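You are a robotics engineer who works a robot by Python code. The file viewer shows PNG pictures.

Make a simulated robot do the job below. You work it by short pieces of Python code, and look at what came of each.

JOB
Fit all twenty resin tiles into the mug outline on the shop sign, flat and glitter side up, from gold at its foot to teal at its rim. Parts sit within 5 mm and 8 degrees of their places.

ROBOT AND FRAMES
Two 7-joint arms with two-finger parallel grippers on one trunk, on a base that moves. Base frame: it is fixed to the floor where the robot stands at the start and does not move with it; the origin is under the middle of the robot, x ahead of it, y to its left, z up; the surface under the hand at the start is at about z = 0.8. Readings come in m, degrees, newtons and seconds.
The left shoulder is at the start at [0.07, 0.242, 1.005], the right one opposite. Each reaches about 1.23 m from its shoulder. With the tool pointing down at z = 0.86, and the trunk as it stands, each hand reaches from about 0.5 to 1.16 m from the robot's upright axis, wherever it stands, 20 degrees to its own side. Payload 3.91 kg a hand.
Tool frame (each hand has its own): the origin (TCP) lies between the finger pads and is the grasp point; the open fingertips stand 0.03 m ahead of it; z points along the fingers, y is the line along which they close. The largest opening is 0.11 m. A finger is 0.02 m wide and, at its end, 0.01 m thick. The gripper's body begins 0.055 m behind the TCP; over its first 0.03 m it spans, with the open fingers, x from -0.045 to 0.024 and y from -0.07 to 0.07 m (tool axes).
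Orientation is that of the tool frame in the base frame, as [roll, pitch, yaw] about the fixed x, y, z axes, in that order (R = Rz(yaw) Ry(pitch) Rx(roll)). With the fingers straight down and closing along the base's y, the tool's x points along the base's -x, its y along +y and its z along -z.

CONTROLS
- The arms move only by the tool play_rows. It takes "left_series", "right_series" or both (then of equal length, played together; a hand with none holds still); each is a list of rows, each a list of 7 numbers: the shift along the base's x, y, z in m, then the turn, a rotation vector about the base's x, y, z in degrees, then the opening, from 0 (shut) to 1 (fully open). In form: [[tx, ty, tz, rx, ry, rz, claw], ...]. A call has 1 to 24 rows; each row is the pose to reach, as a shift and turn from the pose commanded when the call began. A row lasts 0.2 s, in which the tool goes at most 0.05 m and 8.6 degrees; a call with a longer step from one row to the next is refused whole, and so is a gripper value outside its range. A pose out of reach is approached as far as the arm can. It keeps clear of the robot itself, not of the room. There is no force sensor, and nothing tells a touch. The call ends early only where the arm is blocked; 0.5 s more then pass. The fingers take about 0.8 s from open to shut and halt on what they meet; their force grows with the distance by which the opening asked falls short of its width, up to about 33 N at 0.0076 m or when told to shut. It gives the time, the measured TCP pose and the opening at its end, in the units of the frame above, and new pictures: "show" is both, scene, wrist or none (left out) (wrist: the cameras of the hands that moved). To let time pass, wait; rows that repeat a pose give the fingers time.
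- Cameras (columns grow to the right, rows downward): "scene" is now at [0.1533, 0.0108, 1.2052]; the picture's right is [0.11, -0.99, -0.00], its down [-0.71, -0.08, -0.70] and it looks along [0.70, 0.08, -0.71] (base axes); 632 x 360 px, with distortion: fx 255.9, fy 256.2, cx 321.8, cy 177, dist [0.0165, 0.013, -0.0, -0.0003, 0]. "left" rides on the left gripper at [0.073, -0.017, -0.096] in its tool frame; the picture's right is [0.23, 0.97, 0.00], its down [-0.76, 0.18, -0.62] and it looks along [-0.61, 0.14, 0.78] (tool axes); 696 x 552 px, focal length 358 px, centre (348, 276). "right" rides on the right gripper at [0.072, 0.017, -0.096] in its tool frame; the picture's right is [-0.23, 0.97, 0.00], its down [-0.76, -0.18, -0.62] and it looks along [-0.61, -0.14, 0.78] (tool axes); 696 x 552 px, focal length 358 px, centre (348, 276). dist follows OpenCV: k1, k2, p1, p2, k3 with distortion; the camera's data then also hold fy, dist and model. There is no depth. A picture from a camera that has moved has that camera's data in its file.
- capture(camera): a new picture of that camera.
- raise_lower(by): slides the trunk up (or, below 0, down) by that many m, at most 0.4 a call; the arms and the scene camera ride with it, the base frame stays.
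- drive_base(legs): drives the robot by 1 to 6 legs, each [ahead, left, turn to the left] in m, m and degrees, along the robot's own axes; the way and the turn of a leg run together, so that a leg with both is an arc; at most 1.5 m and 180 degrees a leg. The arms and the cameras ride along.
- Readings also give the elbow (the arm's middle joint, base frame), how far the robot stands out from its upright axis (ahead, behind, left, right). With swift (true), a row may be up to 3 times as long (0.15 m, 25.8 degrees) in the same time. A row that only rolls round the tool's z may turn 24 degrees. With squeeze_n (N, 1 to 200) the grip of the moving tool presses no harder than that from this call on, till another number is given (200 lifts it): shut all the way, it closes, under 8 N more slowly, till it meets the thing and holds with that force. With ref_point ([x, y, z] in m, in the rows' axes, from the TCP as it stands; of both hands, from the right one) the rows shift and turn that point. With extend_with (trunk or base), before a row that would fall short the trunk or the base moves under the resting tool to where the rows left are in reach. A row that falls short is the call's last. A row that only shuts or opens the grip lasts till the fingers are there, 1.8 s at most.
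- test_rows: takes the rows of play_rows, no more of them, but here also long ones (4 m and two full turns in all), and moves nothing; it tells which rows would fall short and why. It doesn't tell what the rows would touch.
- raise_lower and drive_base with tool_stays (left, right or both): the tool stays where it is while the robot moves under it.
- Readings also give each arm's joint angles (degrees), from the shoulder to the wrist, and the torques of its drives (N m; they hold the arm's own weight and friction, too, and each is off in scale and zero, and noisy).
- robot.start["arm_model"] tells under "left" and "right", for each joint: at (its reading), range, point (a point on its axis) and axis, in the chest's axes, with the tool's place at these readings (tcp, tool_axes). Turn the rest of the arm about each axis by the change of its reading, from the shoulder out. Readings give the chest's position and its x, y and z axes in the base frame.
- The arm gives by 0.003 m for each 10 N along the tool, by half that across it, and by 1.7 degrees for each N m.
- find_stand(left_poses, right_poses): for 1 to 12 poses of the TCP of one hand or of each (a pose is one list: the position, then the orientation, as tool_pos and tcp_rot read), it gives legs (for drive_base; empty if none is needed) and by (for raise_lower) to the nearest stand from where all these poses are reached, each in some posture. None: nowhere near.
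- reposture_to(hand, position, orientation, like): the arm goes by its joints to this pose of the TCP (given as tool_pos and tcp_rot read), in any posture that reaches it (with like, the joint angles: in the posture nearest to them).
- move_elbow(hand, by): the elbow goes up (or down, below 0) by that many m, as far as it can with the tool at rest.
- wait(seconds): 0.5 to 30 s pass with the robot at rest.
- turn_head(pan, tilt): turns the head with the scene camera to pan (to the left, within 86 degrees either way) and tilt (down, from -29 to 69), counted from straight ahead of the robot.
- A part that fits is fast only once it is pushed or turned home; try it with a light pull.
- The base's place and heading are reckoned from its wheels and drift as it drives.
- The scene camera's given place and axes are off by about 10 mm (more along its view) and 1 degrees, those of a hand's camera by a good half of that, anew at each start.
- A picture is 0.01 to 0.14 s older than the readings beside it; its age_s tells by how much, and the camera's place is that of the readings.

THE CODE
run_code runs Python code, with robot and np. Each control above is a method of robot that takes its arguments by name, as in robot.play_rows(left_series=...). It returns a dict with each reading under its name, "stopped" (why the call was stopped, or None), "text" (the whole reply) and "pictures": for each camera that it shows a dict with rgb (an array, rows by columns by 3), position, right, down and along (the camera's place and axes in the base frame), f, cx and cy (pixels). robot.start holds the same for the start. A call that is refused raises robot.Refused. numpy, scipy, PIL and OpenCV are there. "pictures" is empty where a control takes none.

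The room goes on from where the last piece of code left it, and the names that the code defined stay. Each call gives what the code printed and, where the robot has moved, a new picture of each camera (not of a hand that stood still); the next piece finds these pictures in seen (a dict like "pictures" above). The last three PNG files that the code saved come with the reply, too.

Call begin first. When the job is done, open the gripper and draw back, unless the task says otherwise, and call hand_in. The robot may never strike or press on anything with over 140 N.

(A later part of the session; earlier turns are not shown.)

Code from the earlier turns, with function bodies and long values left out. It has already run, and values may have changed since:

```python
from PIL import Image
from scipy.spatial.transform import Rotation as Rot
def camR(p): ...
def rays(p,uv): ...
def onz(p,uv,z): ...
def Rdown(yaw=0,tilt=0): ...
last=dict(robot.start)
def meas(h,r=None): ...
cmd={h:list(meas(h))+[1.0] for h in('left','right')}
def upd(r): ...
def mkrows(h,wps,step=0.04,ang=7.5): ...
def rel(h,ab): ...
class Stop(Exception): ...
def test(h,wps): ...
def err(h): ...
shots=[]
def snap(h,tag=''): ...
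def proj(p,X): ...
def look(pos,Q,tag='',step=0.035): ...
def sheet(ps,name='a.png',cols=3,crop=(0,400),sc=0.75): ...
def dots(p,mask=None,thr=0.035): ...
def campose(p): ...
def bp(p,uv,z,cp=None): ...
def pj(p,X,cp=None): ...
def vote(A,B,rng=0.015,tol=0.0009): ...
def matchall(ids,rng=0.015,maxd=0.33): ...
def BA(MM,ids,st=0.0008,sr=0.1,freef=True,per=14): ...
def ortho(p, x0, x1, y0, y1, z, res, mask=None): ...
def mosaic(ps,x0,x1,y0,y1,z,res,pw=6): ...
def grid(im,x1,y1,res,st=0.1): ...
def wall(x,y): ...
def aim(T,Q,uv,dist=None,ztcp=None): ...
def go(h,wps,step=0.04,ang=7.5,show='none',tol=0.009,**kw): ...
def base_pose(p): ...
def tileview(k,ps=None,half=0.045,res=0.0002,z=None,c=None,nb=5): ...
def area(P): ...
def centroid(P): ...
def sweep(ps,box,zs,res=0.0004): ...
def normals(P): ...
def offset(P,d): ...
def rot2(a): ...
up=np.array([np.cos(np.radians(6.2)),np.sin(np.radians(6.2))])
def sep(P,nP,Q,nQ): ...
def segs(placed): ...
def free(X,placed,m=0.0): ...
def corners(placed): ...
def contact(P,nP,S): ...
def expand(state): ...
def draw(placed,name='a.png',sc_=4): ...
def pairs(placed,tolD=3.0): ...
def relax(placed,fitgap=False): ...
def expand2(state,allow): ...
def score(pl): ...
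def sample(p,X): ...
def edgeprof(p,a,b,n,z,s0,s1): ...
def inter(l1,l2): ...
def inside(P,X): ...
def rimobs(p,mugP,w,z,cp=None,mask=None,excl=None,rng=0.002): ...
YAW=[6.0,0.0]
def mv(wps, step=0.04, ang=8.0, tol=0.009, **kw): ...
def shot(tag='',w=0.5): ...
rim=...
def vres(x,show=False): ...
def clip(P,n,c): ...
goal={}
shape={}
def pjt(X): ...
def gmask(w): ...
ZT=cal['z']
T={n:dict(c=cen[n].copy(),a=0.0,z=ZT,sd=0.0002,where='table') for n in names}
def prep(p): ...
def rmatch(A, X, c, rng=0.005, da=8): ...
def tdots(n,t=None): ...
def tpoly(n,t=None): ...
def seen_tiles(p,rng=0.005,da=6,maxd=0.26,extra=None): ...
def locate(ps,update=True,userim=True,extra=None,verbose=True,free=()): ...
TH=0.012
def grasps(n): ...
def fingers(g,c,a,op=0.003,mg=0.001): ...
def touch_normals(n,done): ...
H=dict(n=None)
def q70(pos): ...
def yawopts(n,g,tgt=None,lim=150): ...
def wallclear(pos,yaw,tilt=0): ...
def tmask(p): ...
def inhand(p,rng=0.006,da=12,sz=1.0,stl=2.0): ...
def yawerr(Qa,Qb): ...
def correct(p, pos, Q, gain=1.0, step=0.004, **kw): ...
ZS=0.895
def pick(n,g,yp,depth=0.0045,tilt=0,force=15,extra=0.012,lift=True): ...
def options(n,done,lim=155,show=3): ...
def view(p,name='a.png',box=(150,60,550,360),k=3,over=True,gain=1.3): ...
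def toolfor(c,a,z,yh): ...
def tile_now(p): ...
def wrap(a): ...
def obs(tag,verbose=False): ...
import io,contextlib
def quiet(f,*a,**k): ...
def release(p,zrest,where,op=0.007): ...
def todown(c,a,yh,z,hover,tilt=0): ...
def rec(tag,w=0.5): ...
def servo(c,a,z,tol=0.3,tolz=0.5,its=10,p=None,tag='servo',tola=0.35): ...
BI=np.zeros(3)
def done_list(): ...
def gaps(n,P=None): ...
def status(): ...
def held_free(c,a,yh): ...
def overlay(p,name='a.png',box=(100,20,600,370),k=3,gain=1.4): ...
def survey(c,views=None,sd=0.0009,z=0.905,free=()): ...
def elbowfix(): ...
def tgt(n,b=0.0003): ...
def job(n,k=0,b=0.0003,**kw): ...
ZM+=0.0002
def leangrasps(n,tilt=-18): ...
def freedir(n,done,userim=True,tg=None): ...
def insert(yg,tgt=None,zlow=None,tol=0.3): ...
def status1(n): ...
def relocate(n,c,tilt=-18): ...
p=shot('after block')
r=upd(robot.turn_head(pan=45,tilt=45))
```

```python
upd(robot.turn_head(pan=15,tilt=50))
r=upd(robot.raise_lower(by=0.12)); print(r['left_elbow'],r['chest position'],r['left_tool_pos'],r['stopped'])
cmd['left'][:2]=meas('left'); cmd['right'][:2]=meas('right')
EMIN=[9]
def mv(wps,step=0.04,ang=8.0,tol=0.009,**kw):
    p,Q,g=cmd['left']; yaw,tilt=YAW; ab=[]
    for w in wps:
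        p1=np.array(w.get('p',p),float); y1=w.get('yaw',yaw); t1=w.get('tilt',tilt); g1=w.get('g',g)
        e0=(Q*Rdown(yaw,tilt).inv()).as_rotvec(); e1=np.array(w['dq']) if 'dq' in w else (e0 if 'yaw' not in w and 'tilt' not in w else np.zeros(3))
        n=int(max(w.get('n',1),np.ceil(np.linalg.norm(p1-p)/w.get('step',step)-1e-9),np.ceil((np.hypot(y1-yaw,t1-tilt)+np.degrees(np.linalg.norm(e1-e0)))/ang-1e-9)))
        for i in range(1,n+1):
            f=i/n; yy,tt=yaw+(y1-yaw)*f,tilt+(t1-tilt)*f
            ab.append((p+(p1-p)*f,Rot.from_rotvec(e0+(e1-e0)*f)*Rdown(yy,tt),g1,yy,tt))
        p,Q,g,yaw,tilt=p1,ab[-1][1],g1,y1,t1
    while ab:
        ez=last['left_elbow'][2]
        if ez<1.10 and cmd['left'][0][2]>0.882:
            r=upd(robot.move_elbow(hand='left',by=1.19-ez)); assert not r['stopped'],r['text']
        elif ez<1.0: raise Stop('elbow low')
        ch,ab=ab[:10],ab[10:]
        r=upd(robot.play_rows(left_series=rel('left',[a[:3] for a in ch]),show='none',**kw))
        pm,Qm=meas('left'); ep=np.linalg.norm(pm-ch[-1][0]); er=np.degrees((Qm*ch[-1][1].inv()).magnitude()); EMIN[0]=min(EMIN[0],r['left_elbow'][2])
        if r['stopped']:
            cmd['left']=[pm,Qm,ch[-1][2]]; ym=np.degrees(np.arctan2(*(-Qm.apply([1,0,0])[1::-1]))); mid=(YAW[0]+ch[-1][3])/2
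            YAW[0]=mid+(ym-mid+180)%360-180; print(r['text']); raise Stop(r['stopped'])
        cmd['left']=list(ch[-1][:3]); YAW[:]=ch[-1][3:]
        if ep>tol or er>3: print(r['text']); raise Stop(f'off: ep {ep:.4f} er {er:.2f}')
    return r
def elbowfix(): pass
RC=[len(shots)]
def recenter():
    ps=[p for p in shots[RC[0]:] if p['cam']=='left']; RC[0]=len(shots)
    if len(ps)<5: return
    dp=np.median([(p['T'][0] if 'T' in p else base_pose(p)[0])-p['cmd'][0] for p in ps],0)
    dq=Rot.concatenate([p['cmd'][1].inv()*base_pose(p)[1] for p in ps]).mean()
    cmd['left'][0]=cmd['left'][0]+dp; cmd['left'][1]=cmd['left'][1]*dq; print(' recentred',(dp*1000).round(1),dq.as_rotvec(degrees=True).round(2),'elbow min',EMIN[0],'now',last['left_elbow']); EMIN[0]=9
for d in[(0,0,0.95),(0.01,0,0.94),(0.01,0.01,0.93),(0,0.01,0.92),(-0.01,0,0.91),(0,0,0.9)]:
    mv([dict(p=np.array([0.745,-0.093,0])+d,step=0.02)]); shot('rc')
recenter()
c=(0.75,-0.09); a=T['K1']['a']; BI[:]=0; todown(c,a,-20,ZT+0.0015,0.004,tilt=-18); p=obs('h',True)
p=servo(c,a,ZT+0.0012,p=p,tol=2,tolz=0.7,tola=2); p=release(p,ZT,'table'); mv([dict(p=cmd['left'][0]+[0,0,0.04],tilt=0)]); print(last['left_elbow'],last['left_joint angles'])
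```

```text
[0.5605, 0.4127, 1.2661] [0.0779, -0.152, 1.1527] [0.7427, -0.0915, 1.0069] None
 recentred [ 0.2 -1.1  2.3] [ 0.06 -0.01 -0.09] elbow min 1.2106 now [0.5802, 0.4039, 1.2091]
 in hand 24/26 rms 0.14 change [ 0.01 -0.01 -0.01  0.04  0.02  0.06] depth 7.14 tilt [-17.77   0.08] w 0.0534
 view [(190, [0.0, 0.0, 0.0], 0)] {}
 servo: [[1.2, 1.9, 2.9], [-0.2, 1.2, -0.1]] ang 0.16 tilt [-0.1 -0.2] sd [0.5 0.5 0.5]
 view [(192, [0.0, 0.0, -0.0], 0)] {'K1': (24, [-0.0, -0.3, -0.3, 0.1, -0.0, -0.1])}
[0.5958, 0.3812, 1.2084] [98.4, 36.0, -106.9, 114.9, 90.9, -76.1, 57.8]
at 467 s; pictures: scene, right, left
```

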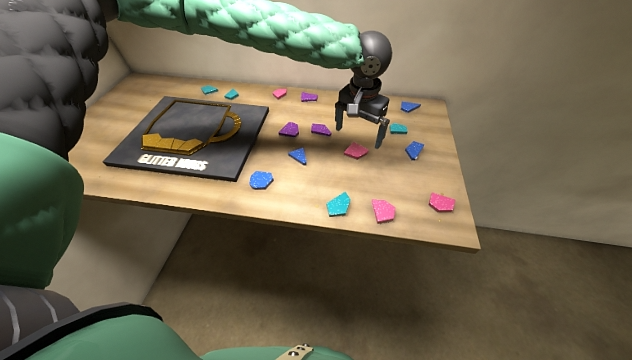

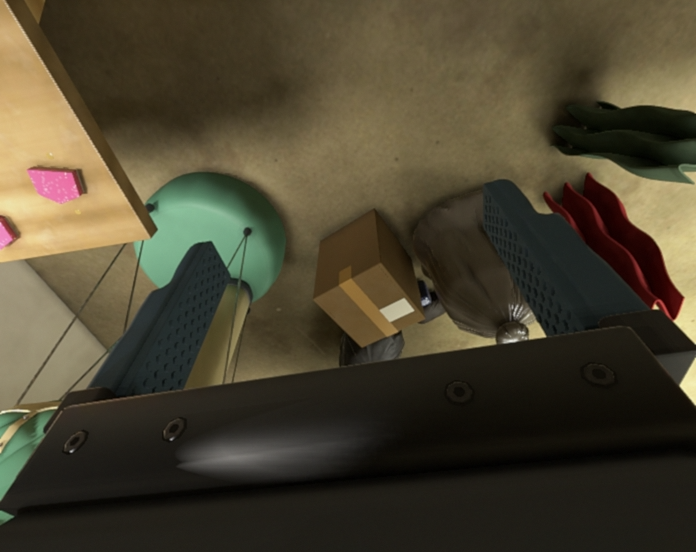

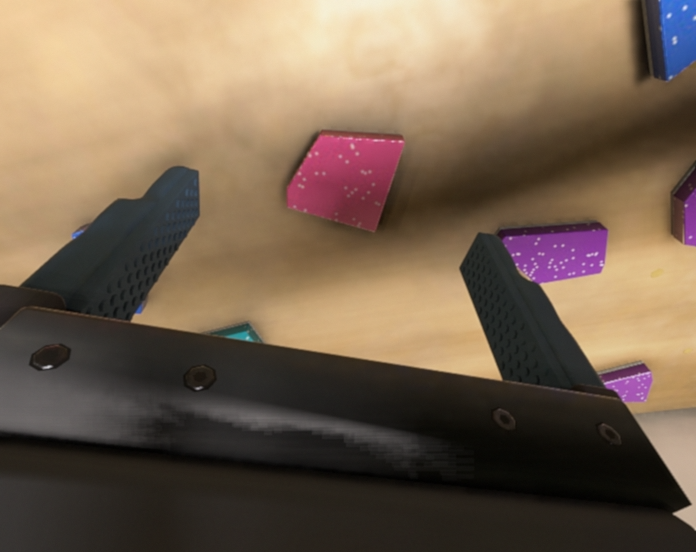

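```python
mv([dict(p=(0.72,0.2,0.91),yaw=-100)])
ps,U=survey((0.64,0.43),sd=0.002,free=done_list()); overlay(ps[2]); recenter(); print(last['robot x, y, heading'],last['stands out'])
```

```text
view [(193, [0.4, -0.6, 0.4], 6), (194, [-0.2, 0.4, -0.1], 41), (195, [-0.0, 0.4, -0.3], 15), (196, [0.2, -0.2, 0.1], 31)] {'G0': (79, [-0.0, 0.8, -0.3, 0.0, 0.1, -0.1]), 'G1': (71, [-0.1, 0.1, -0.0, 0.1, -0.0, -0.3]), 'G2': (99, [-0.0, 0.3, -0.2, 0.0, 0.1, 0.0]), 'G3': (40, [-0.1, 0.1, -0.0, 0.1, -0.0, -0.2])}
G1 [ 0.7 -0.2] -0.3 deg {'rim': 0.8, 'G3': 1.5}
G3 [0.  0.2] -0.2 deg {'rim': 0.9, 'G0': 1.9, 'G1': 1.5}
G0 [-0.2  0.9] -0.5 deg {'rim': 0.5, 'G2': 0.8, 'G3': 1.9}
G2 [0.1 0.5] -0.3 deg {'rim': 0.4, 'G0': 0.8}
 recentred [-0.1  1.  -0.7] [-0.14 -0.1   0.05] elbow min 1.1498 now [0.18, 0.6351, 1.1526]
[0.0693, -0.1466, -0.3] [0.76, 0.27, 0.864, 0.845]
at 484 s; pictures: scene, left, a.png
```

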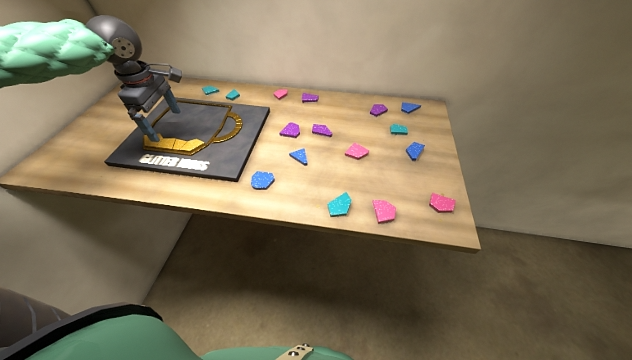

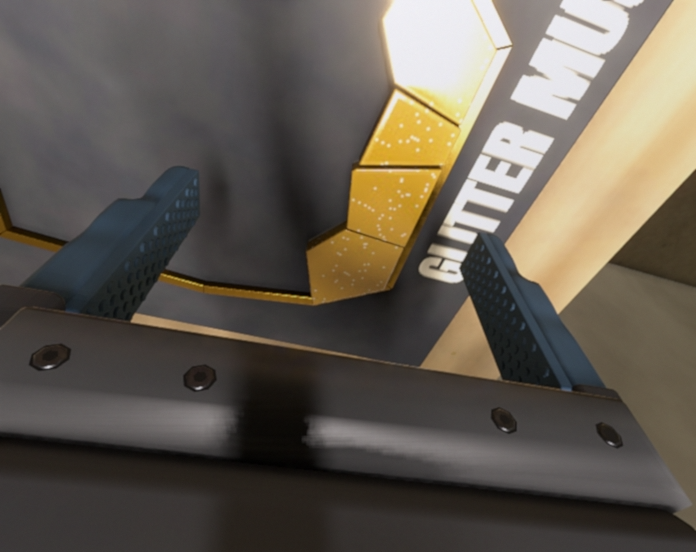

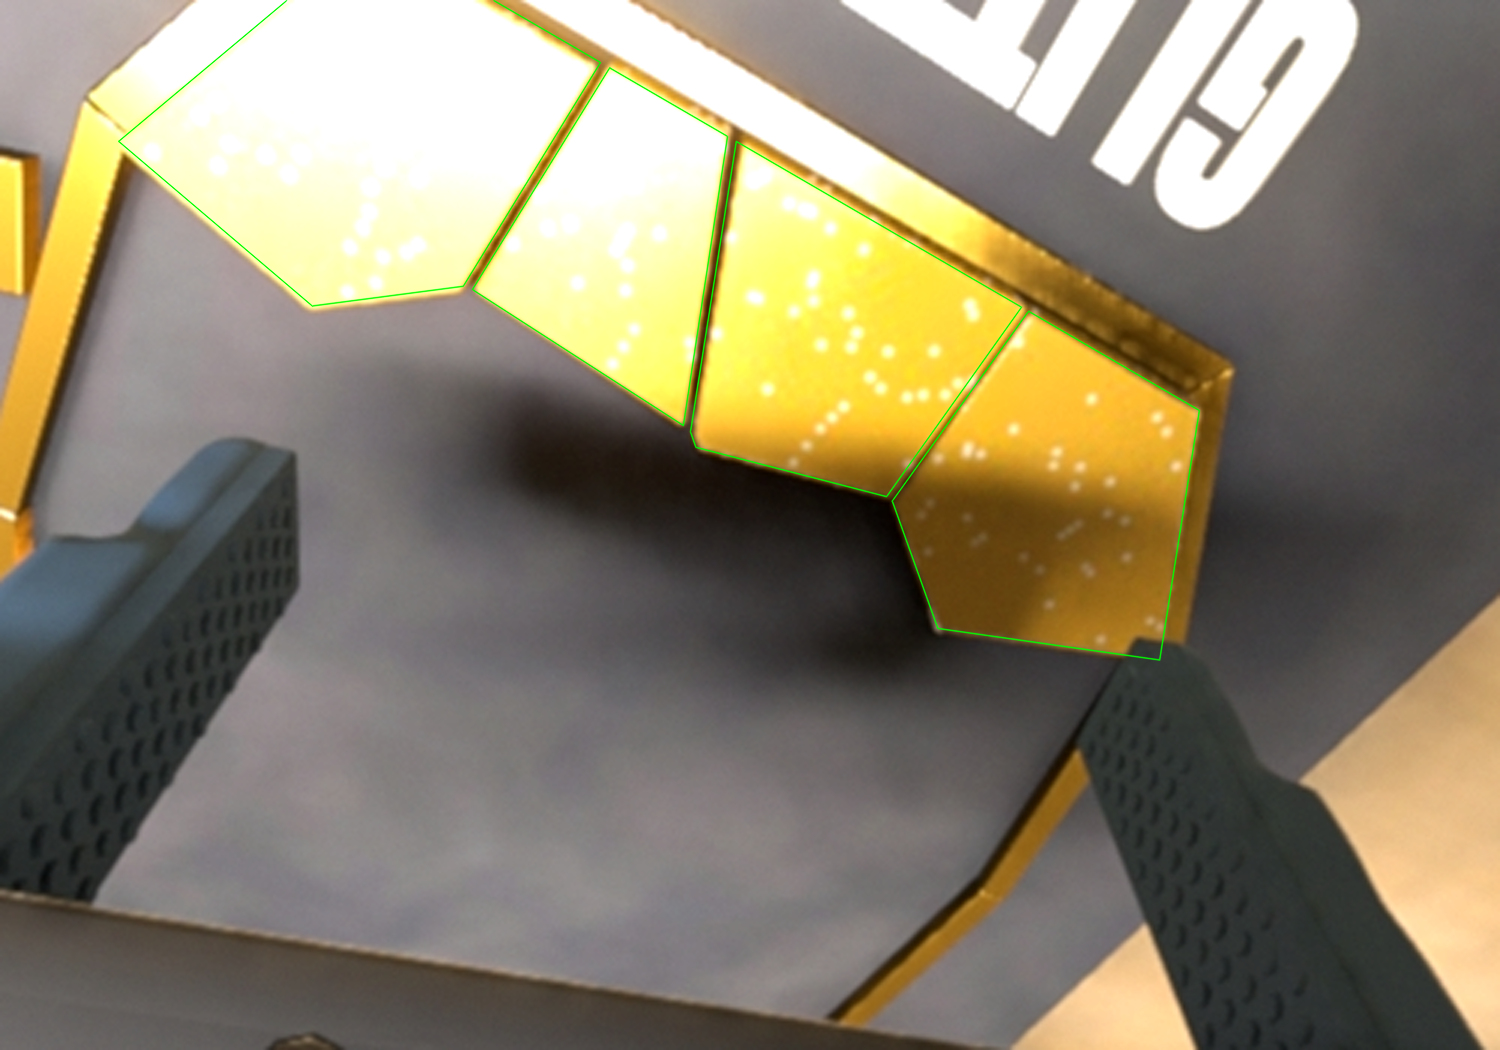

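```python
def job(n,k=0,b=0.0003,**kw):
    o=options(n,done_list(),show=1)[k]; assert o[5]>0.012
    pick(n,o[1],o[2],depth=0.004); p=insert(o[3],tgt(n,b),**kw); overlay(p,gain=1.15,k=2); recenter(); return p
p=job('K1')
```

```text
K1 edge 0 vert q 0.79 s -7.0 w 54 yaw -20->15 q7 56 wall 221 free True
 view [(197, [1.1, -0.1, -0.3], 0)] {'B1': (10, [-0.2, -0.1, 0.0]), 'K1': (25, [-0.2, 0.2, 0.0]), 'V3': (39, [0.1, 0.1, -0.0])}
 at grasp [ 0.3  -0.39 -0.11]
 in hand 22/26 rms 0.16 change [-0.02  0.    0.06 -0.    0.01  0.  ] depth 4.37 tilt [ 0.02 -0.1 ] w 0.066
 width 0.0533 expected 0.0542
 in hand 23/26 rms 0.22 change [-0.09 -0.16 -0.21 -0.26  0.13 -0.07] depth 4.16 tilt [-0.01  0.19] w 0.0533
 in hand 25/26 rms 0.30 change [ 0.05 -0.   -0.12  0.12  0.25  0.03] depth 4.04 tilt [-0.29  0.17] w 0.0533
K1: fingers free True, low 0.8, dir [ 0.91 -0.41] off 2.8 gap 2.4
 in hand 25/26 rms 0.27 change [-0.    0.    0.02  0.   -0.03  0.01] depth 4.06 tilt [-0.26  0.15] w 0.0533
 view [(201, [0.1, 0.5, -0.3], 20)] {'G2': (13, [-0.0, 0.0, 0.1])}
 hover: [[1.2, 1.1, 2.0], [1.5, -0.0, 0.8], [0.5, -0.0, -0.0]] ang -0.09 tilt [-0.1 -0. ] sd [0.17 0.15 0.27]
 gaps at hover {'rim': 2.7, 'G2': 2.9}
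 low: [[2.2, -1.4, 1.7], [0.7, -0.2, -0.6], [-0.3, 0.3, -0.5], [-0.3, 0.3, -0.3], [-0.2, -0.5, -0.7], [-0.2, -0.5, -0.4], [-0.3, -0.5, -0.3], [-0.3, -0.5, -0.0], [-0.3, -0.3, 0.1]] ang 0.00 tilt [-0.3  0.1] sd [0.17 0.14 0.22]
 gaps at release {'rim': 1.0, 'G2': 0.4}
 view [(213, [0.2, -0.3, 0.1], 33)] {'G2': (16, [0.1, -0.1, 0.0]), 'K1': (23, [-0.0, -0.0, 0.2, 0.0, -0.1, 0.1])}
K1 [-0.6 -0.3] 0.2 deg {'rim': 1.0, 'G2': 0.3}
G2 [-0.1  0.3] -0.4 deg {'rim': 0.5, 'K1': 0.3, 'G0': 0.6}
 recentred [ 0.8  0.1 -0.2] [0.07 0.   0.1 ] elbow min 1.1025 now [0.1845, 0.633, 1.1555]
at 520 s; pictures: scene, left, a.png
```

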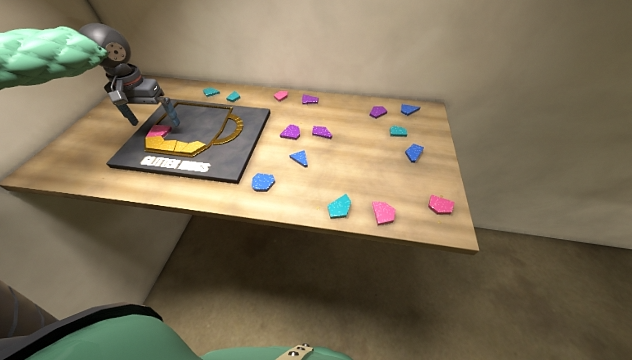

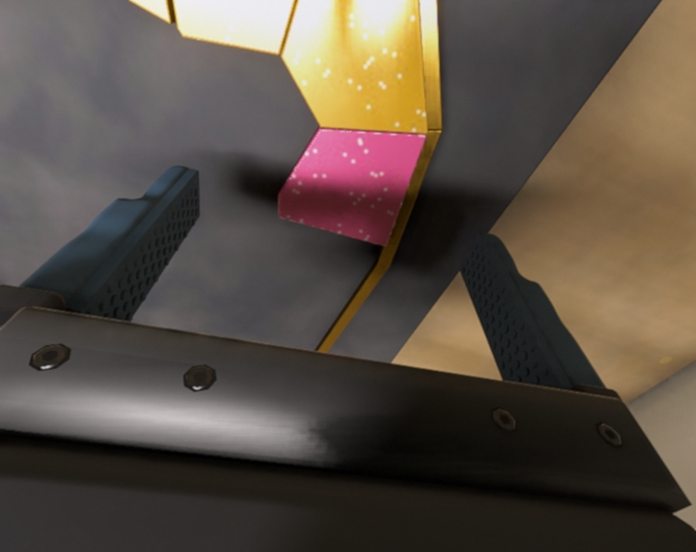

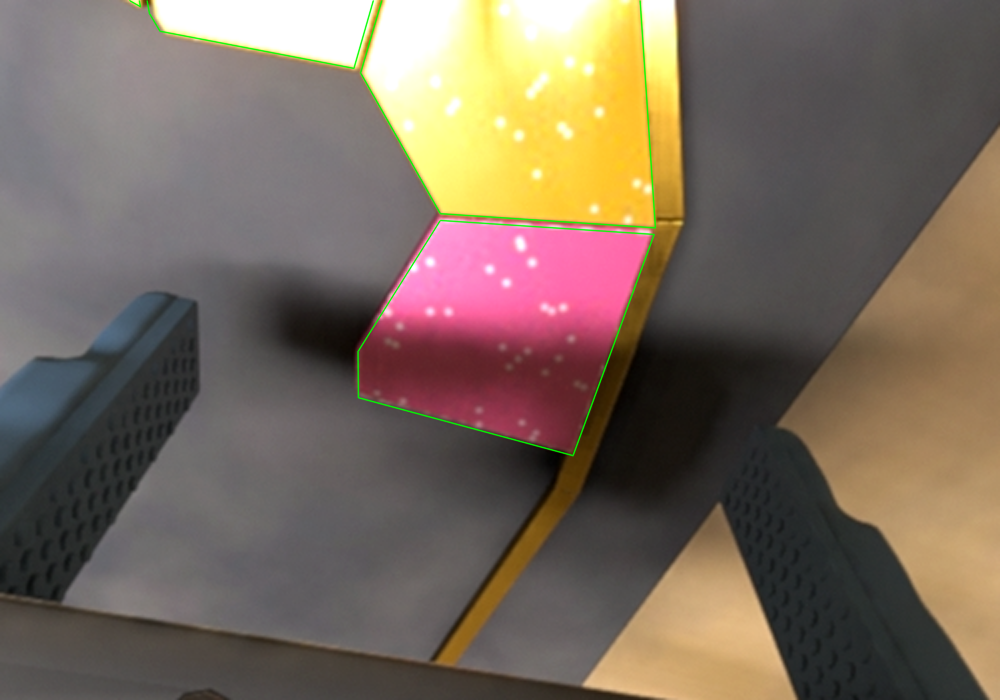

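```python
p=job('K3')
```

```text
K3 edge 3 vert q 0.97 s 1.0 w 46 yaw -97->-95 q7 64 wall 371 free False
 view [(214, [-0.3, 0.4, 0.3], 0)] {'K3': (37, [0.0, -0.1, 0.0])}
 at grasp [0.27 1.72 0.27]
 in hand 34/38 rms 0.20 change [-0.    0.03  0.12 -0.04  0.06 -0.01] depth 4.04 tilt [0.25 0.22] w 0.0589
 width 0.0461 expected 0.0464
 in hand 34/38 rms 0.20 change [ 0.22 -0.83  0.59  0.43  0.01  0.82] depth 4.64 tilt [-0.17  0.29] w 0.0461
 in hand 34/38 rms 0.22 change [-0.01 -0.02 -0.05  0.02  0.14 -0.04] depth 4.59 tilt [-0.17  0.43] w 0.0461
K3: fingers free False, low 5.8, dir [ 0.81 -0.59] off 3.2 gap 2.4
 in hand 28/38 rms 0.14 change [ 0.01 -0.   -0.01 -0.04 -0.13  0.05] depth 4.58 tilt [-0.15  0.3 ] w 0.0461
 view [(218, [-0.2, 0.0, -0.4], 18)] {'G1': (10, [-0.1, -0.1, -0.1]), 'G2': (25, [-0.0, 0.0, -0.2]), 'K1': (24, [-0.0, -0.0, 0.0])}
 hover: [[-1.7, -0.7, 1.2], [-0.6, -0.3, 0.1], [0.2, -0.1, -0.0]] ang 0.03 tilt [ 0.1 -0.2] sd [0.11 0.13 0.15]
 gaps at hover {'K1': 2.5, 'G0': 2.8}
 low: [[3.5, -1.9, 1.2], [0.7, 0.4, -0.2], [-0.4, -0.1, 0.0], [-0.0, 0.0, -0.3]] ang -0.22 tilt [0.1 0. ] sd [0.11 0.13 0.15]
 gaps at release {'K1': 1.0, 'G0': 0.8, 'G2': 1.3}
 view [(225, [-0.5, -0.5, -0.1], 31)] {'G0': (26, [-0.1, -0.3, 0.2]), 'G1': (20, [0.0, 0.0, -0.2]), 'G2': (26, [0.0, -0.1, 0.0]), 'G3': (13, [-0.0, -0.0, -0.1]), 'K1': (23, [0.0, -0.1, 0.0]), 'K3': (18, [-0.4, 0.7, 0.8, 0.9, -0.3, -0.2])}
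K3 [-0.7  0.2] 0.6 deg {'K1': 0.6, 'G0': 0.5, 'G2': 0.5}
K1 [-0.3 -0.4] 0.1 deg {'rim': 1.1, 'G2': 0.8, 'K3': 0.6}
G0 [-0.3  0.6] -0.3 deg {'rim': 0.5, 'G2': 0.7, 'G3': 1.9, 'K3': 0.5}
G2 [-0.2  0. ] -0.5 deg {'rim': 0.4, 'K1': 0.8, 'G0': 0.7, 'K3': 0.5}
 recentred [-0.4 -0.4 -0.3] [ 0.16 -0.04 -0.18] elbow min 1.0894 now [0.185, 0.6331, 1.1644]
at 557 s; pictures: scene, left, a.png
```

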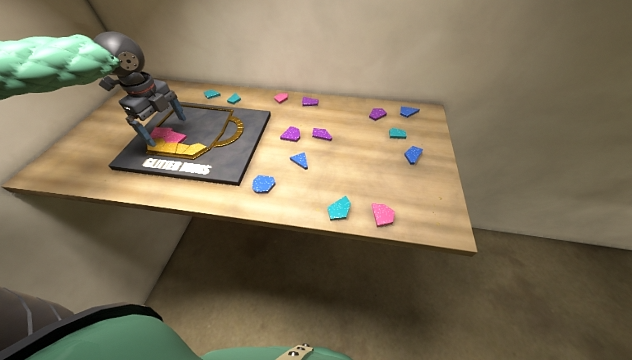

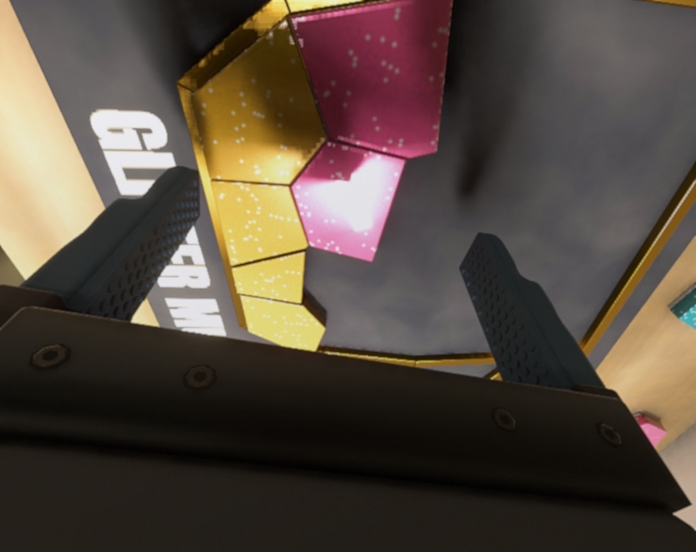

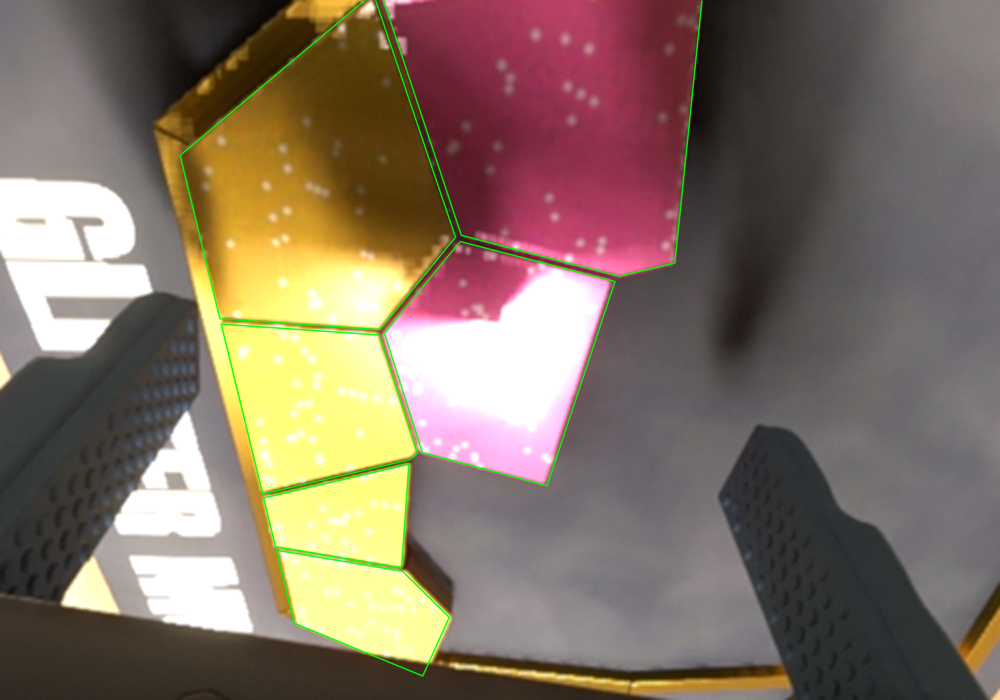

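```python
p=relocate('K0',(0.745,-0.07)); options('K0',done_list()); recenter()
```

```text
lean grasp (np.float64(15.0), np.float64(0.0), np.float64(10.2), 25)
turn by (np.float64(1.0), np.int64(0))
 view [(226, [-1.1, 0.4, 0.4], 0)] {'K0': (21, [0.0, 0.0, -0.0]), 'V0': (15, [0.1, -0.1, 0.1])}
 at grasp [-0.3   0.16 -0.3 ]
 in hand 21/22 rms 0.09 change [ 0.09  0.03 -0.08  0.01 -0.03 -0.02] depth 6.20 tilt [-17.61   0.29] w 0.0632
 width 0.0482 expected 0.049
 in hand 21/22 rms 0.08 change [-0.39  0.56  0.03  0.31 -0.09  0.42] depth 6.30 tilt [-17.46   0.02] w 0.0482
 in hand 21/22 rms 0.10 change [-0.05 -0.01  0.04 -0.03  0.06 -0.01] depth 6.35 tilt [-17.52   0.02] w 0.0482
 in hand 21/22 rms 0.09 change [ 0.04  0.01 -0.05  0.   -0.03  0.05] depth 6.30 tilt [-17.49   0.03] w 0.0482
 view [(230, [0.0, 0.0, 0.0], 0)] {}
 servo: [[0.4, 0.1, 4.0], [0.7, 0.1, 1.0], [0.5, 0.0, 0.6]] ang -0.11 tilt [-0.1  0.1] sd [0.5 0.5 0.5]
 view [(233, [-0.0, -0.0, -0.0], 0)] {'K0': (21, [0.1, 0.2, 0.4, 0.2, 0.1, -0.0])}
  K0 edge 5 vert q 1.00 s 0.0 w 54 yaw 53->-11 q7 129 wall 213 free False
  K0 edge 0 slant q 0.80 s 0.0 w 37 yaw -207->89 q7 131 wall 194 free False
  K0 edge 0 slant q 0.80 s 0.0 w 37 yaw -27->-91 q7 54 wall 223 free False
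 recentred [ 0.4 -0.2 -0.1] [-0.16 -0.08  0.24] elbow min 1.1094 now [0.5765, 0.4068, 1.1209]
at 583 s; pictures: scene, left, b.png
```

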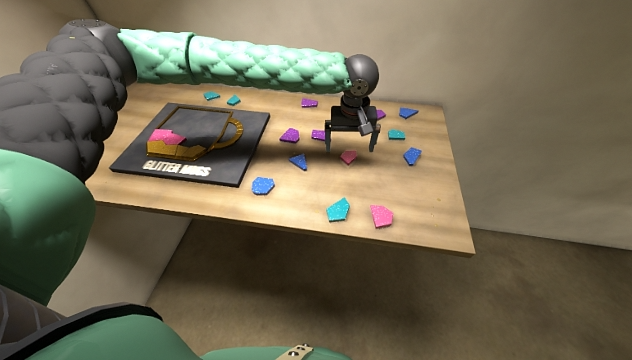

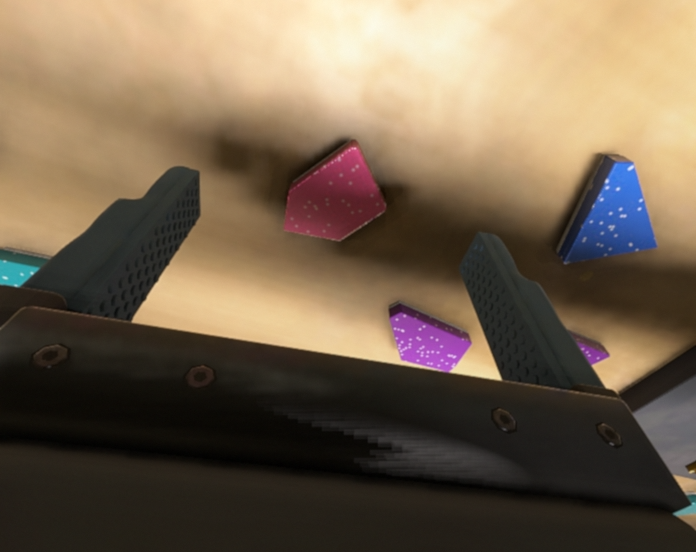

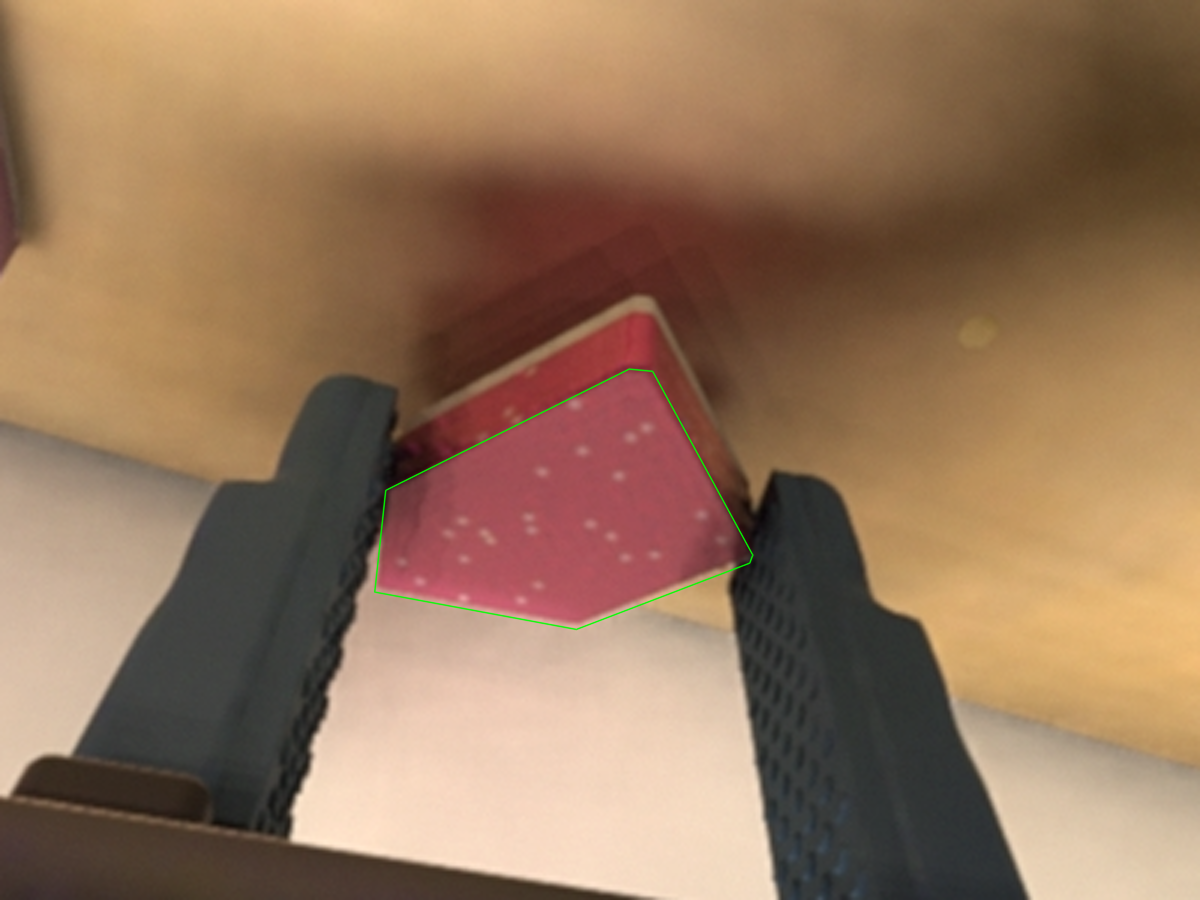

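```python
p=job('K0')
```

```text
K0 edge 5 vert q 1.00 s 0.0 w 54 yaw 53->-11 q7 129 wall 213 free False
 view [(234, [0.0, -0.0, 0.2], 0)] {'K0': (21, [-0.1, 0.0, -0.0])}
 at grasp [-0.36 -0.1  -1.41]
 at grasp [ 0.35  1.   -0.65]
 at grasp [-0.04  0.19  0.81]
 in hand 21/22 rms 0.16 change [-0.01 -0.03  0.08  0.02 -0.02 -0.  ] depth 3.46 tilt [-0.19  0.22] w 0.0655
 width 0.0531 expected 0.0538
 in hand 21/22 rms 0.20 change [-0.07  0.37  1.65  0.35 -0.06 -0.13] depth 5.11 tilt [0.12 0.05] w 0.0531
 in hand 21/22 rms 0.20 change [ 0.01  0.03 -0.05  0.06  0.02  0.06] depth 5.06 tilt [0.16 0.  ] w 0.0531
K0: fingers free False, low 6.3, dir [ 0.91 -0.41] off 4.0 gap 2.3
 in hand 21/22 rms 0.15 change [ 0.03  0.03  0.   -0.1   0.06 -0.02] depth 5.06 tilt [0.04 0.01] w 0.0531
 view [(240, [-0.3, -0.1, 0.1], 5)] {'G0': (26, [-0.0, 0.0, 0.2]), 'G1': (23, [0.2, -0.0, 0.0]), 'G2': (26, [-0.1, 0.0, 0.0]), 'G3': (14, [0.1, -0.0, 0.1]), 'K1': (25, [-0.1, 0.1, 0.0]), 'K3': (29, [0.0, -0.0, -0.0])}
 hover: [[-1.0, -0.8, 0.5], [-0.3, 0.0, -0.3]] ang 0.24 tilt [0.2 0. ] sd [0.1  0.09 0.13]
 gaps at hover {'G1': 2.1, 'K3': 2.4}
 low: [[3.9, -0.9, 2.2], [0.8, -0.2, 0.8], [-0.3, 0.2, 0.6], [-0.3, 0.2, 0.7], [-0.3, 0.1, 0.3]] ang -0.11 tilt [0.1 0. ] sd [0.1  0.09 0.12]
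 gaps at release {'G0': 1.4, 'G1': 0.8, 'G3': 0.6, 'K3': 1.3}
 view [(247, [0.2, -0.6, -0.5], 11)] {'G0': (25, [-0.0, 0.0, -0.1]), 'G1': (24, [-0.3, 0.1, -0.0]), 'G2': (26, [0.0, 0.0, -0.1]), 'G3': (14, [-0.1, 0.0, -0.2]), 'K0': (22, [0.1, -0.1, -0.1, -0.2, -0.2, 0.1]), 'K1': (24, [0.1, -0.0, -0.1]), 'K3': (31, [-0.0, -0.1, -0.1])}
K0 [-0.6 -0. ] -0.2 deg {'G0': 1.5, 'G1': 0.9, 'G3': 0.8, 'K3': 1.3}
G0 [-0.3  0.6] -0.1 deg {'rim': 0.5, 'K0': 1.5, 'G2': 0.7, 'G3': 1.7, 'K3': 0.7}
G1 [ 0.2 -0.4] -0.0 deg {'rim': 0.5, 'K0': 0.9, 'G3': 1.9}
G3 [-0.1  0.3] -0.1 deg {'rim': 0.8, 'K0': 0.8, 'G0': 1.7, 'G1': 1.9}
K3 [-0.7  0.2] 0.5 deg {'K0': 1.3, 'K1': 0.7, 'G0': 0.7, 'G2': 0.7}
 recentred [-0.2  0.3  0.9] [ 0.06  0.09 -0.21] elbow min 1.0888 now [0.2115, 0.6347, 1.165]
at 613 s; pictures: scene, left, a.png
```

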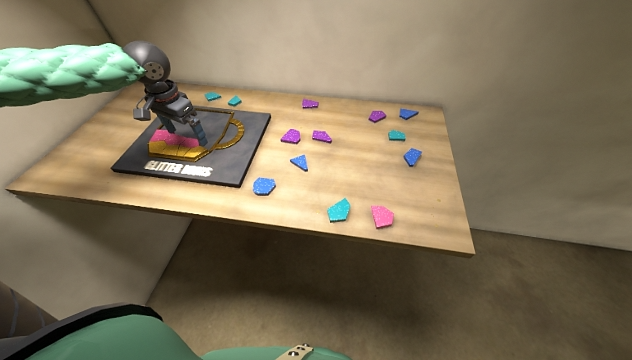

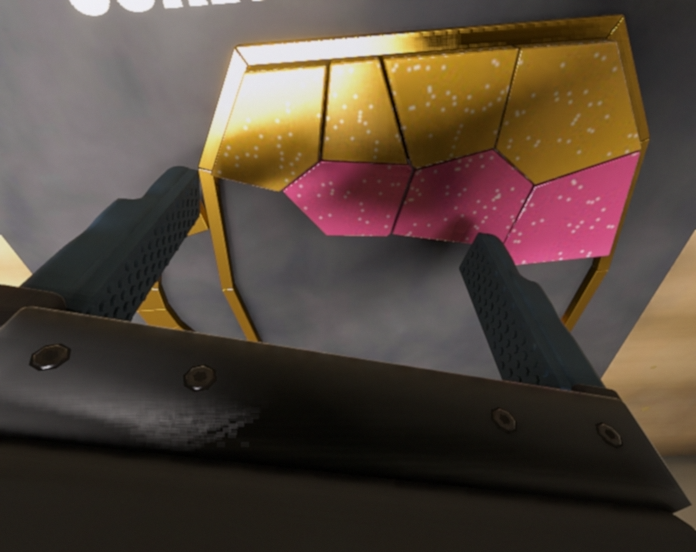

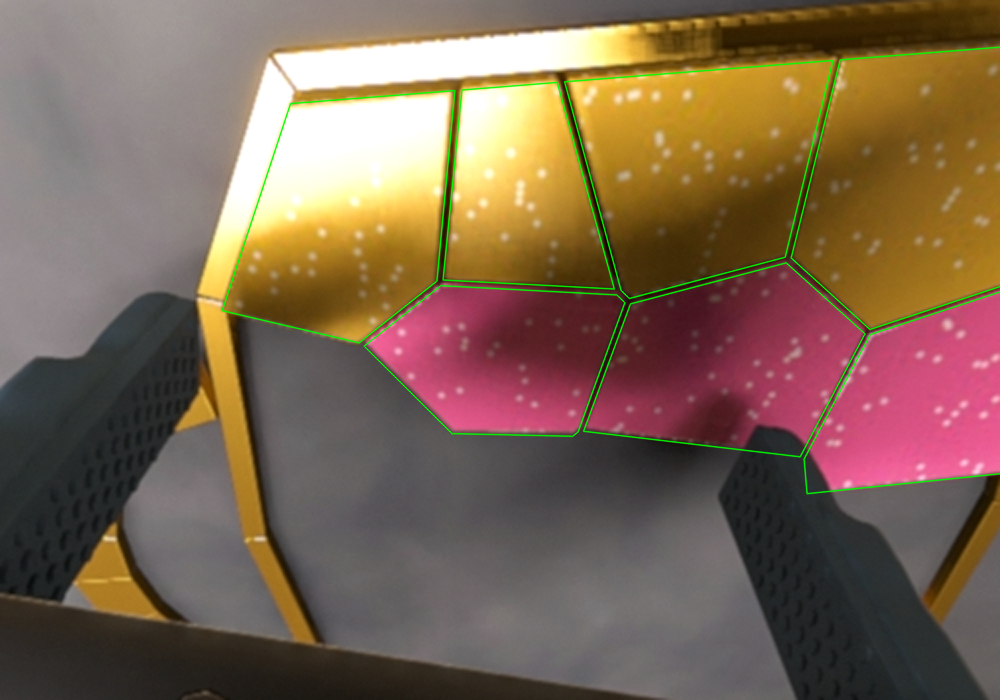

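```python
def tgt(n,b=0.0003):
    c0=goal[n][0]-up*b; a=goal[n][1]; P0=shape[n]@rot2(a).T; nP=normals(P0); Rp=offset(rim['P'],0.00018)
    Qs=[(tpoly(m),normals(tpoly(m))) for m in done_list() if np.linalg.norm(T[m]['c']-c0)<0.09]; best=(-9,)
    for dx in np.arange(-0.001,0.00101,0.0001):
        for dy in np.arange(-0.001,0.00101,0.0001):
            c=c0+[dx,dy]; P=P0+c; gp=min([sep(P,nP,Q,nQ) for Q,nQ in Qs]+[inside(Rp,P).min()-0.0005,0.0007]); sc_=gp-0.3*np.hypot(dx,dy)
            if sc_>best[0]: best=(sc_,c,gp)
    print(' target shift',((best[1]-goal[n][0])*1000).round(1),gaps(n,P0+best[1])); return best[1],a
def pick(n,g,yp,depth=0.0045,tilt=0,force=15,extra=0.012,lift=True):
    def gpose():
        m=T[n]['c']+rot2(T[n]['a'])@g['c']; u=rot2(T[n]['a'])@g['u']; y=np.degrees(np.arctan2(-u[0],u[1])); y=yp+(y-yp+90)%180-90
        Q=Rdown(y,tilt); return np.r_[m,T[n]['z']-0.0002-depth]-Q.apply([0,0,0.03]),Q,y
    pos,Q,y=gpose(); wc=wallclear(pos,y,tilt); assert wc>0.012,wc
    op=(g['w']+extra)/0.11; cur=cmd['left'][0]; zs=max(ZS,pos[2]+0.03)
    mv([dict(p=np.r_[cur[:2],max(cur[2],zs)],step=0.02),dict(p=np.r_[pos[:2],zs],yaw=y,tilt=tilt,g=op),dict(p=pos+[0,0,0.012+depth],step=0.012)])
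    p=shot('pre '+n); U=locate(p,verbose=False); assert n in U,'tile not seen'; print(' pre',U[n][:3].round(1))
    pos,Q,y=gpose(); w=correct(p,pos,Q,gain=0.6); BI[:]=0
    mv([dict(w,p=pos+[0,0,0.008+depth]),dict(w,p=pos+[0,0,0.001]),dict(w,p=pos,n=3)]); log=[]
    for it in range(4):
        p=shot('at '+n); locate(p,verbose=False); pos,Q,y=gpose(); e=(p['T'][0]-pos)*1000; log.append(e.round(1).tolist())
        if (abs(e[2])<0.5 and abs(Q.inv().apply(e)[1])<1.0) or it==3: break
        BI[:]=np.clip(BI+0.35*(p['T'][0]-cmd['left'][0]-BI),-0.001,0.001); mv([dict(correct(p,pos,Q,gain=0.5),p=pos-BI,n=3)])
    print(' at grasp',log)
    t,Qm=p['T']; H.update(n=n,g=g,t=Qm.inv().apply(np.r_[T[n]['c'],T[n]['z']]-t),Q=Qm.inv()*Rot.from_euler('z',T[n]['a'])); T[n]['where']='hand'
    quiet(inhand,p,rng=0.002,da=2,sz=0.4,stl=0.2)
    mv([dict(g=0.0)],squeeze_n=force); p=shot('closed '+n); print(' width',p['w'],'expected',round(g['w'],4)); inhand(p)
    if lift:
        c=cmd['left'][0]; mv([dict(p=c+[0,0,0.004],step=0.002),dict(p=c+[0,0,0.025],step=0.008)]); p=shot('lifted '+n); quiet(inhand,p)
    return p
def job(n,k=0,b=0.0003,depth=0.0038,**kw):
    o=options(n,done_list(),show=1)[k]; assert o[5]>0.012
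    pick(n,o[1],o[2],depth=depth); p=insert(o[3],tgt(n,b),**kw); overlay(p,gain=1.15,k=2); recenter(); return p
p=job('K2')
```

```text
K2 edge 2 vert q 0.94 s -2.0 w 51 yaw -159->-2 q7 59 wall 390 free False
 pre [0.1 0.  0.1]
 at grasp [[-0.2, 1.4, -0.4], [-0.3, 0.4, -0.5], [-0.7, 0.2, 0.1]]
 width 0.0504 expected 0.051
 in hand 41/46 rms 0.11 change [-0.56  0.23  0.62  0.22  0.05  0.05] depth 4.58 tilt [0.22 0.14] w 0.0504
 target shift [-0.1  0.5] {'rim': 1.2, 'K0': 1.2, 'G1': 0.8}
K2: fingers free False, low 5.8, dir [ 0.98 -0.21] off 1.6 gap 2.4
 in hand 43/46 rms 0.16 change [ 0.   -0.    0.03  0.04  0.07  0.01] depth 4.67 tilt [0.21 0.23] w 0.0504
 view [(254, [-0.1, -0.2, -0.1], 0)] {'G0': (25, [0.0, -0.0, 0.1]), 'G1': (26, [0.0, 0.0, 0.2]), 'G2': (8, [-0.0, -0.0, -0.0]), 'G3': (15, [0.0, -0.0, 0.1]), 'K0': (21, [0.0, 0.0, 0.0]), 'K1': (22, [-0.0, -0.0, 0.1]), 'K3': (34, [0.0, 0.0, 0.0])}
 hover: [[1.0, 0.6, 1.1], [0.7, -0.1, -1.1], [-0.5, 0.2, -0.5]] ang 0.23 tilt [0.  0.1] sd [0.11 0.11 0.14]
 gaps at hover {'rim': 1.1, 'K0': 1.9, 'G1': 1.8}
 low: [[0.5, -0.6, 1.8], [0.1, 0.2, -0.2]] ang -0.26 tilt [0.1 0.2] sd [0.11 0.11 0.14]
 gaps at release {'rim': 1.4, 'K0': 1.1, 'G1': 0.6}
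 view [(259, [-0.6, -0.4, -1.0], 0)] {'G0': (25, [0.0, -0.0, 0.0]), 'G1': (26, [-0.1, 0.2, -0.1]), 'G2': (16, [-0.0, -0.0, 0.1]), 'G3': (15, [0.1, -0.0, 0.1]), 'K0': (21, [0.1, 0.0, 0.1]), 'K1': (23, [-0.0, 0.0, 0.0]), 'K2': (44, [0.4, 0.8, 0.5, 0.2, -0.1, -0.2]), 'K3': (33, [0.0, 0.0, 0.0])}
K2 [0.4 1.5] 0.3 deg {'rim': 2.2, 'K0': 0.7, 'G1': 1.2}
K0 [-0.5  0.1] -0.1 deg {'G0': 1.5, 'G1': 0.9, 'G3': 0.7, 'K2': 0.7, 'K3': 1.3}
G1 [ 0.1 -0.2] 0.0 deg {'rim': 0.7, 'K0': 0.9, 'G3': 1.6, 'K2': 1.2}
 recentred [-0.3  0.5 -0.6] [ 0.17 -0.06  0.09] elbow min 1.0949 now [0.2506, 0.624, 1.161]
at 645 s; pictures: scene, left, a.png
```

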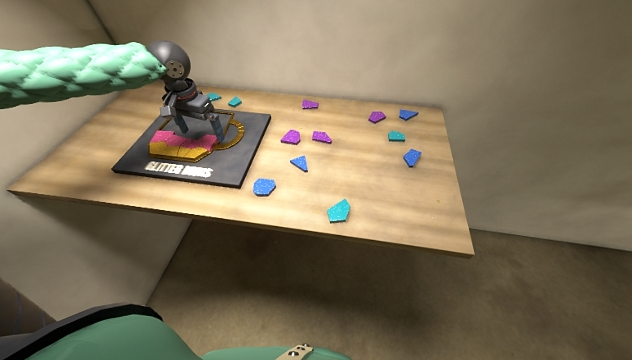

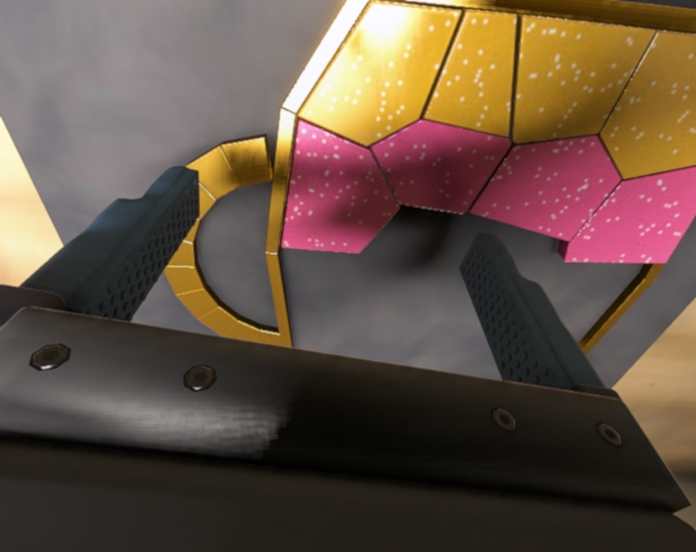

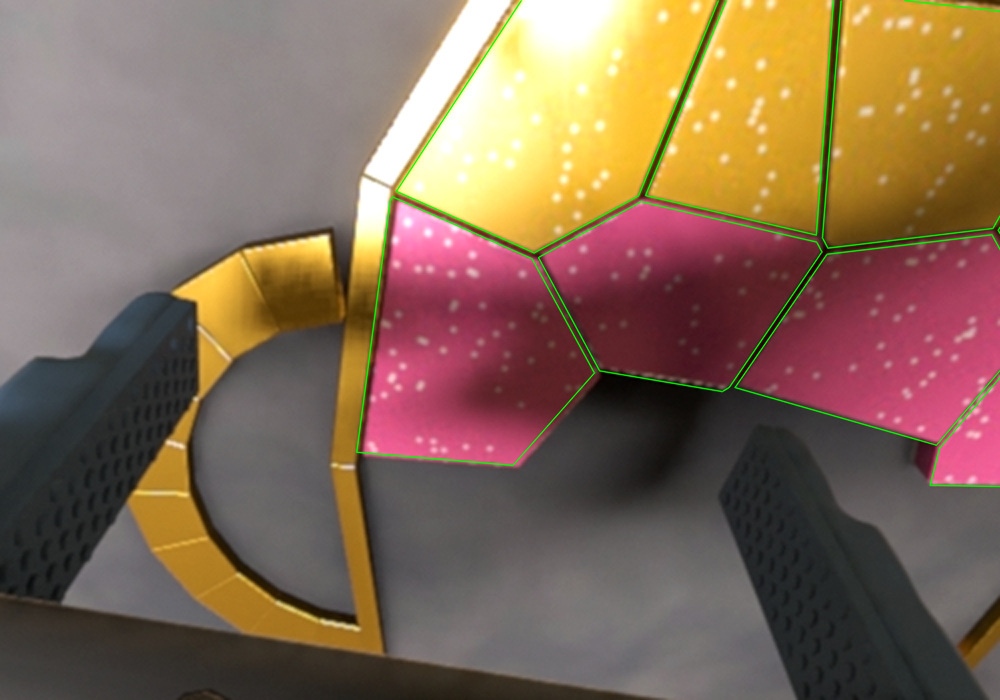

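```python
ps,U=survey((0.66,0.43),sd=0.0006,free=done_list(),z=0.91)
p=relocate('V0',(0.745,-0.07)); options('V0',done_list()); recenter()
```

```text
view [(260, [0.6, 0.7, -0.6], 8), (261, [0.1, 0.3, -0.9], 11), (262, [0.5, -0.4, -0.1], 33), (263, [-0.1, 0.9, 0.0], 9)] {'G0': (93, [-0.0, 0.1, -0.2, 0.1, -0.2, 0.0]), 'G1': (50, [-0.1, 0.2, -0.1, 0.1, -0.1, -0.6]), 'G2': (80, [0.0, 0.1, -0.0, 0.1, 0.0, 0.1]), 'G3': (45, [-0.1, 0.1, 0.1, 0.1, -0.2, -0.3]), 'K0': (74, [-0.1, 0.1, -0.1, 0.1, -0.1, -0.1]), 'K1': (81, [0.1, 0.1, -0.1, 0.1, 0.0, 0.2]), 'K2': (116, [-0.1, 0.1, -0.1, 0.1, -0.1, -0.2]), 'K3': (137, [-0.0, 0.1, -0.1, 0.1, 0.0, 0.1])}
G1 [-0.  0.] -0.1 deg {'rim': 0.8, 'K0': 0.9, 'G3': 1.5, 'K2': 1.2}
G3 [-0.   0.4] 0.2 deg {'rim': 0.8, 'K0': 0.6, 'G0': 1.6, 'G1': 1.5}
G0 [-0.3  0.8] -0.2 deg {'rim': 0.5, 'K0': 1.5, 'G2': 0.7, 'G3': 1.6, 'K3': 0.6}
G2 [-0.3  0.2] -0.5 deg {'rim': 0.3, 'K1': 0.7, 'G0': 0.7, 'K3': 0.6}
K1 [-0.3 -0.2] 0.2 deg {'rim': 0.9, 'G2': 0.7, 'K3': 0.7}
K3 [-0.7  0.3] 0.5 deg {'K0': 1.2, 'K1': 0.7, 'G0': 0.6, 'G2': 0.6}
K0 [-0.6  0.2] -0.2 deg {'G0': 1.5, 'G1': 0.9, 'G3': 0.6, 'K2': 0.7, 'K3': 1.2}
K2 [0.2 1.6] 0.2 deg {'rim': 2.3, 'K0': 0.7, 'G1': 1.2}
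lean grasp (np.float64(12.0), np.float64(0.4), np.float64(18.0), 32)
turn by (np.float64(1.17), np.int64(0))
 pre [ 0. -0. -0.]
 at grasp [[0.2, 0.2, 1.1], [0.2, -0.6, -0.1]]
 width 0.0585 expected 0.0594
 in hand 30/32 rms 0.18 change [-0.02 -0.36 -0.16  0.34  0.01  0.11] depth 7.47 tilt [-17.87  -0.24] w 0.0585
 in hand 29/32 rms 0.19 change [-0.04 -0.01  0.03 -0.05  0.01 -0.03] depth 7.50 tilt [-17.91  -0.19] w 0.0585
 view [(269, [0.0, 0.0, 0.0], 0)] {}
 servo: [[-0.2, -0.6, 3.4], [0.9, -1.0, -0.0]] ang 0.08 tilt [ 0.2 -0.1] sd [0.5 0.5 0.5]
 view [(271, [-0.0, 0.0, -0.0], 0)] {'V0': (30, [0.1, -0.2, -0.0, 0.4, 0.0, -0.0])}
  V0 edge 4 vert q 0.82 s -6.0 w 59 yaw 12->1 q7 87 wall 237 free True
  V0 edge 4 vert q 0.82 s -6.0 w 59 yaw -168->-179 q7 154 wall 196 free True
  V0 edge 2 slant q 0.52 s 1.0 w 60 yaw 3->-8 q7 78 wall 242 free True
 recentred [ 0.2 -0.6  0.1] [-0.25  0.19 -0.08] elbow min 1.0732 now [0.5742, 0.4033, 1.0863]
at 690 s; pictures: scene, left, b.png
```

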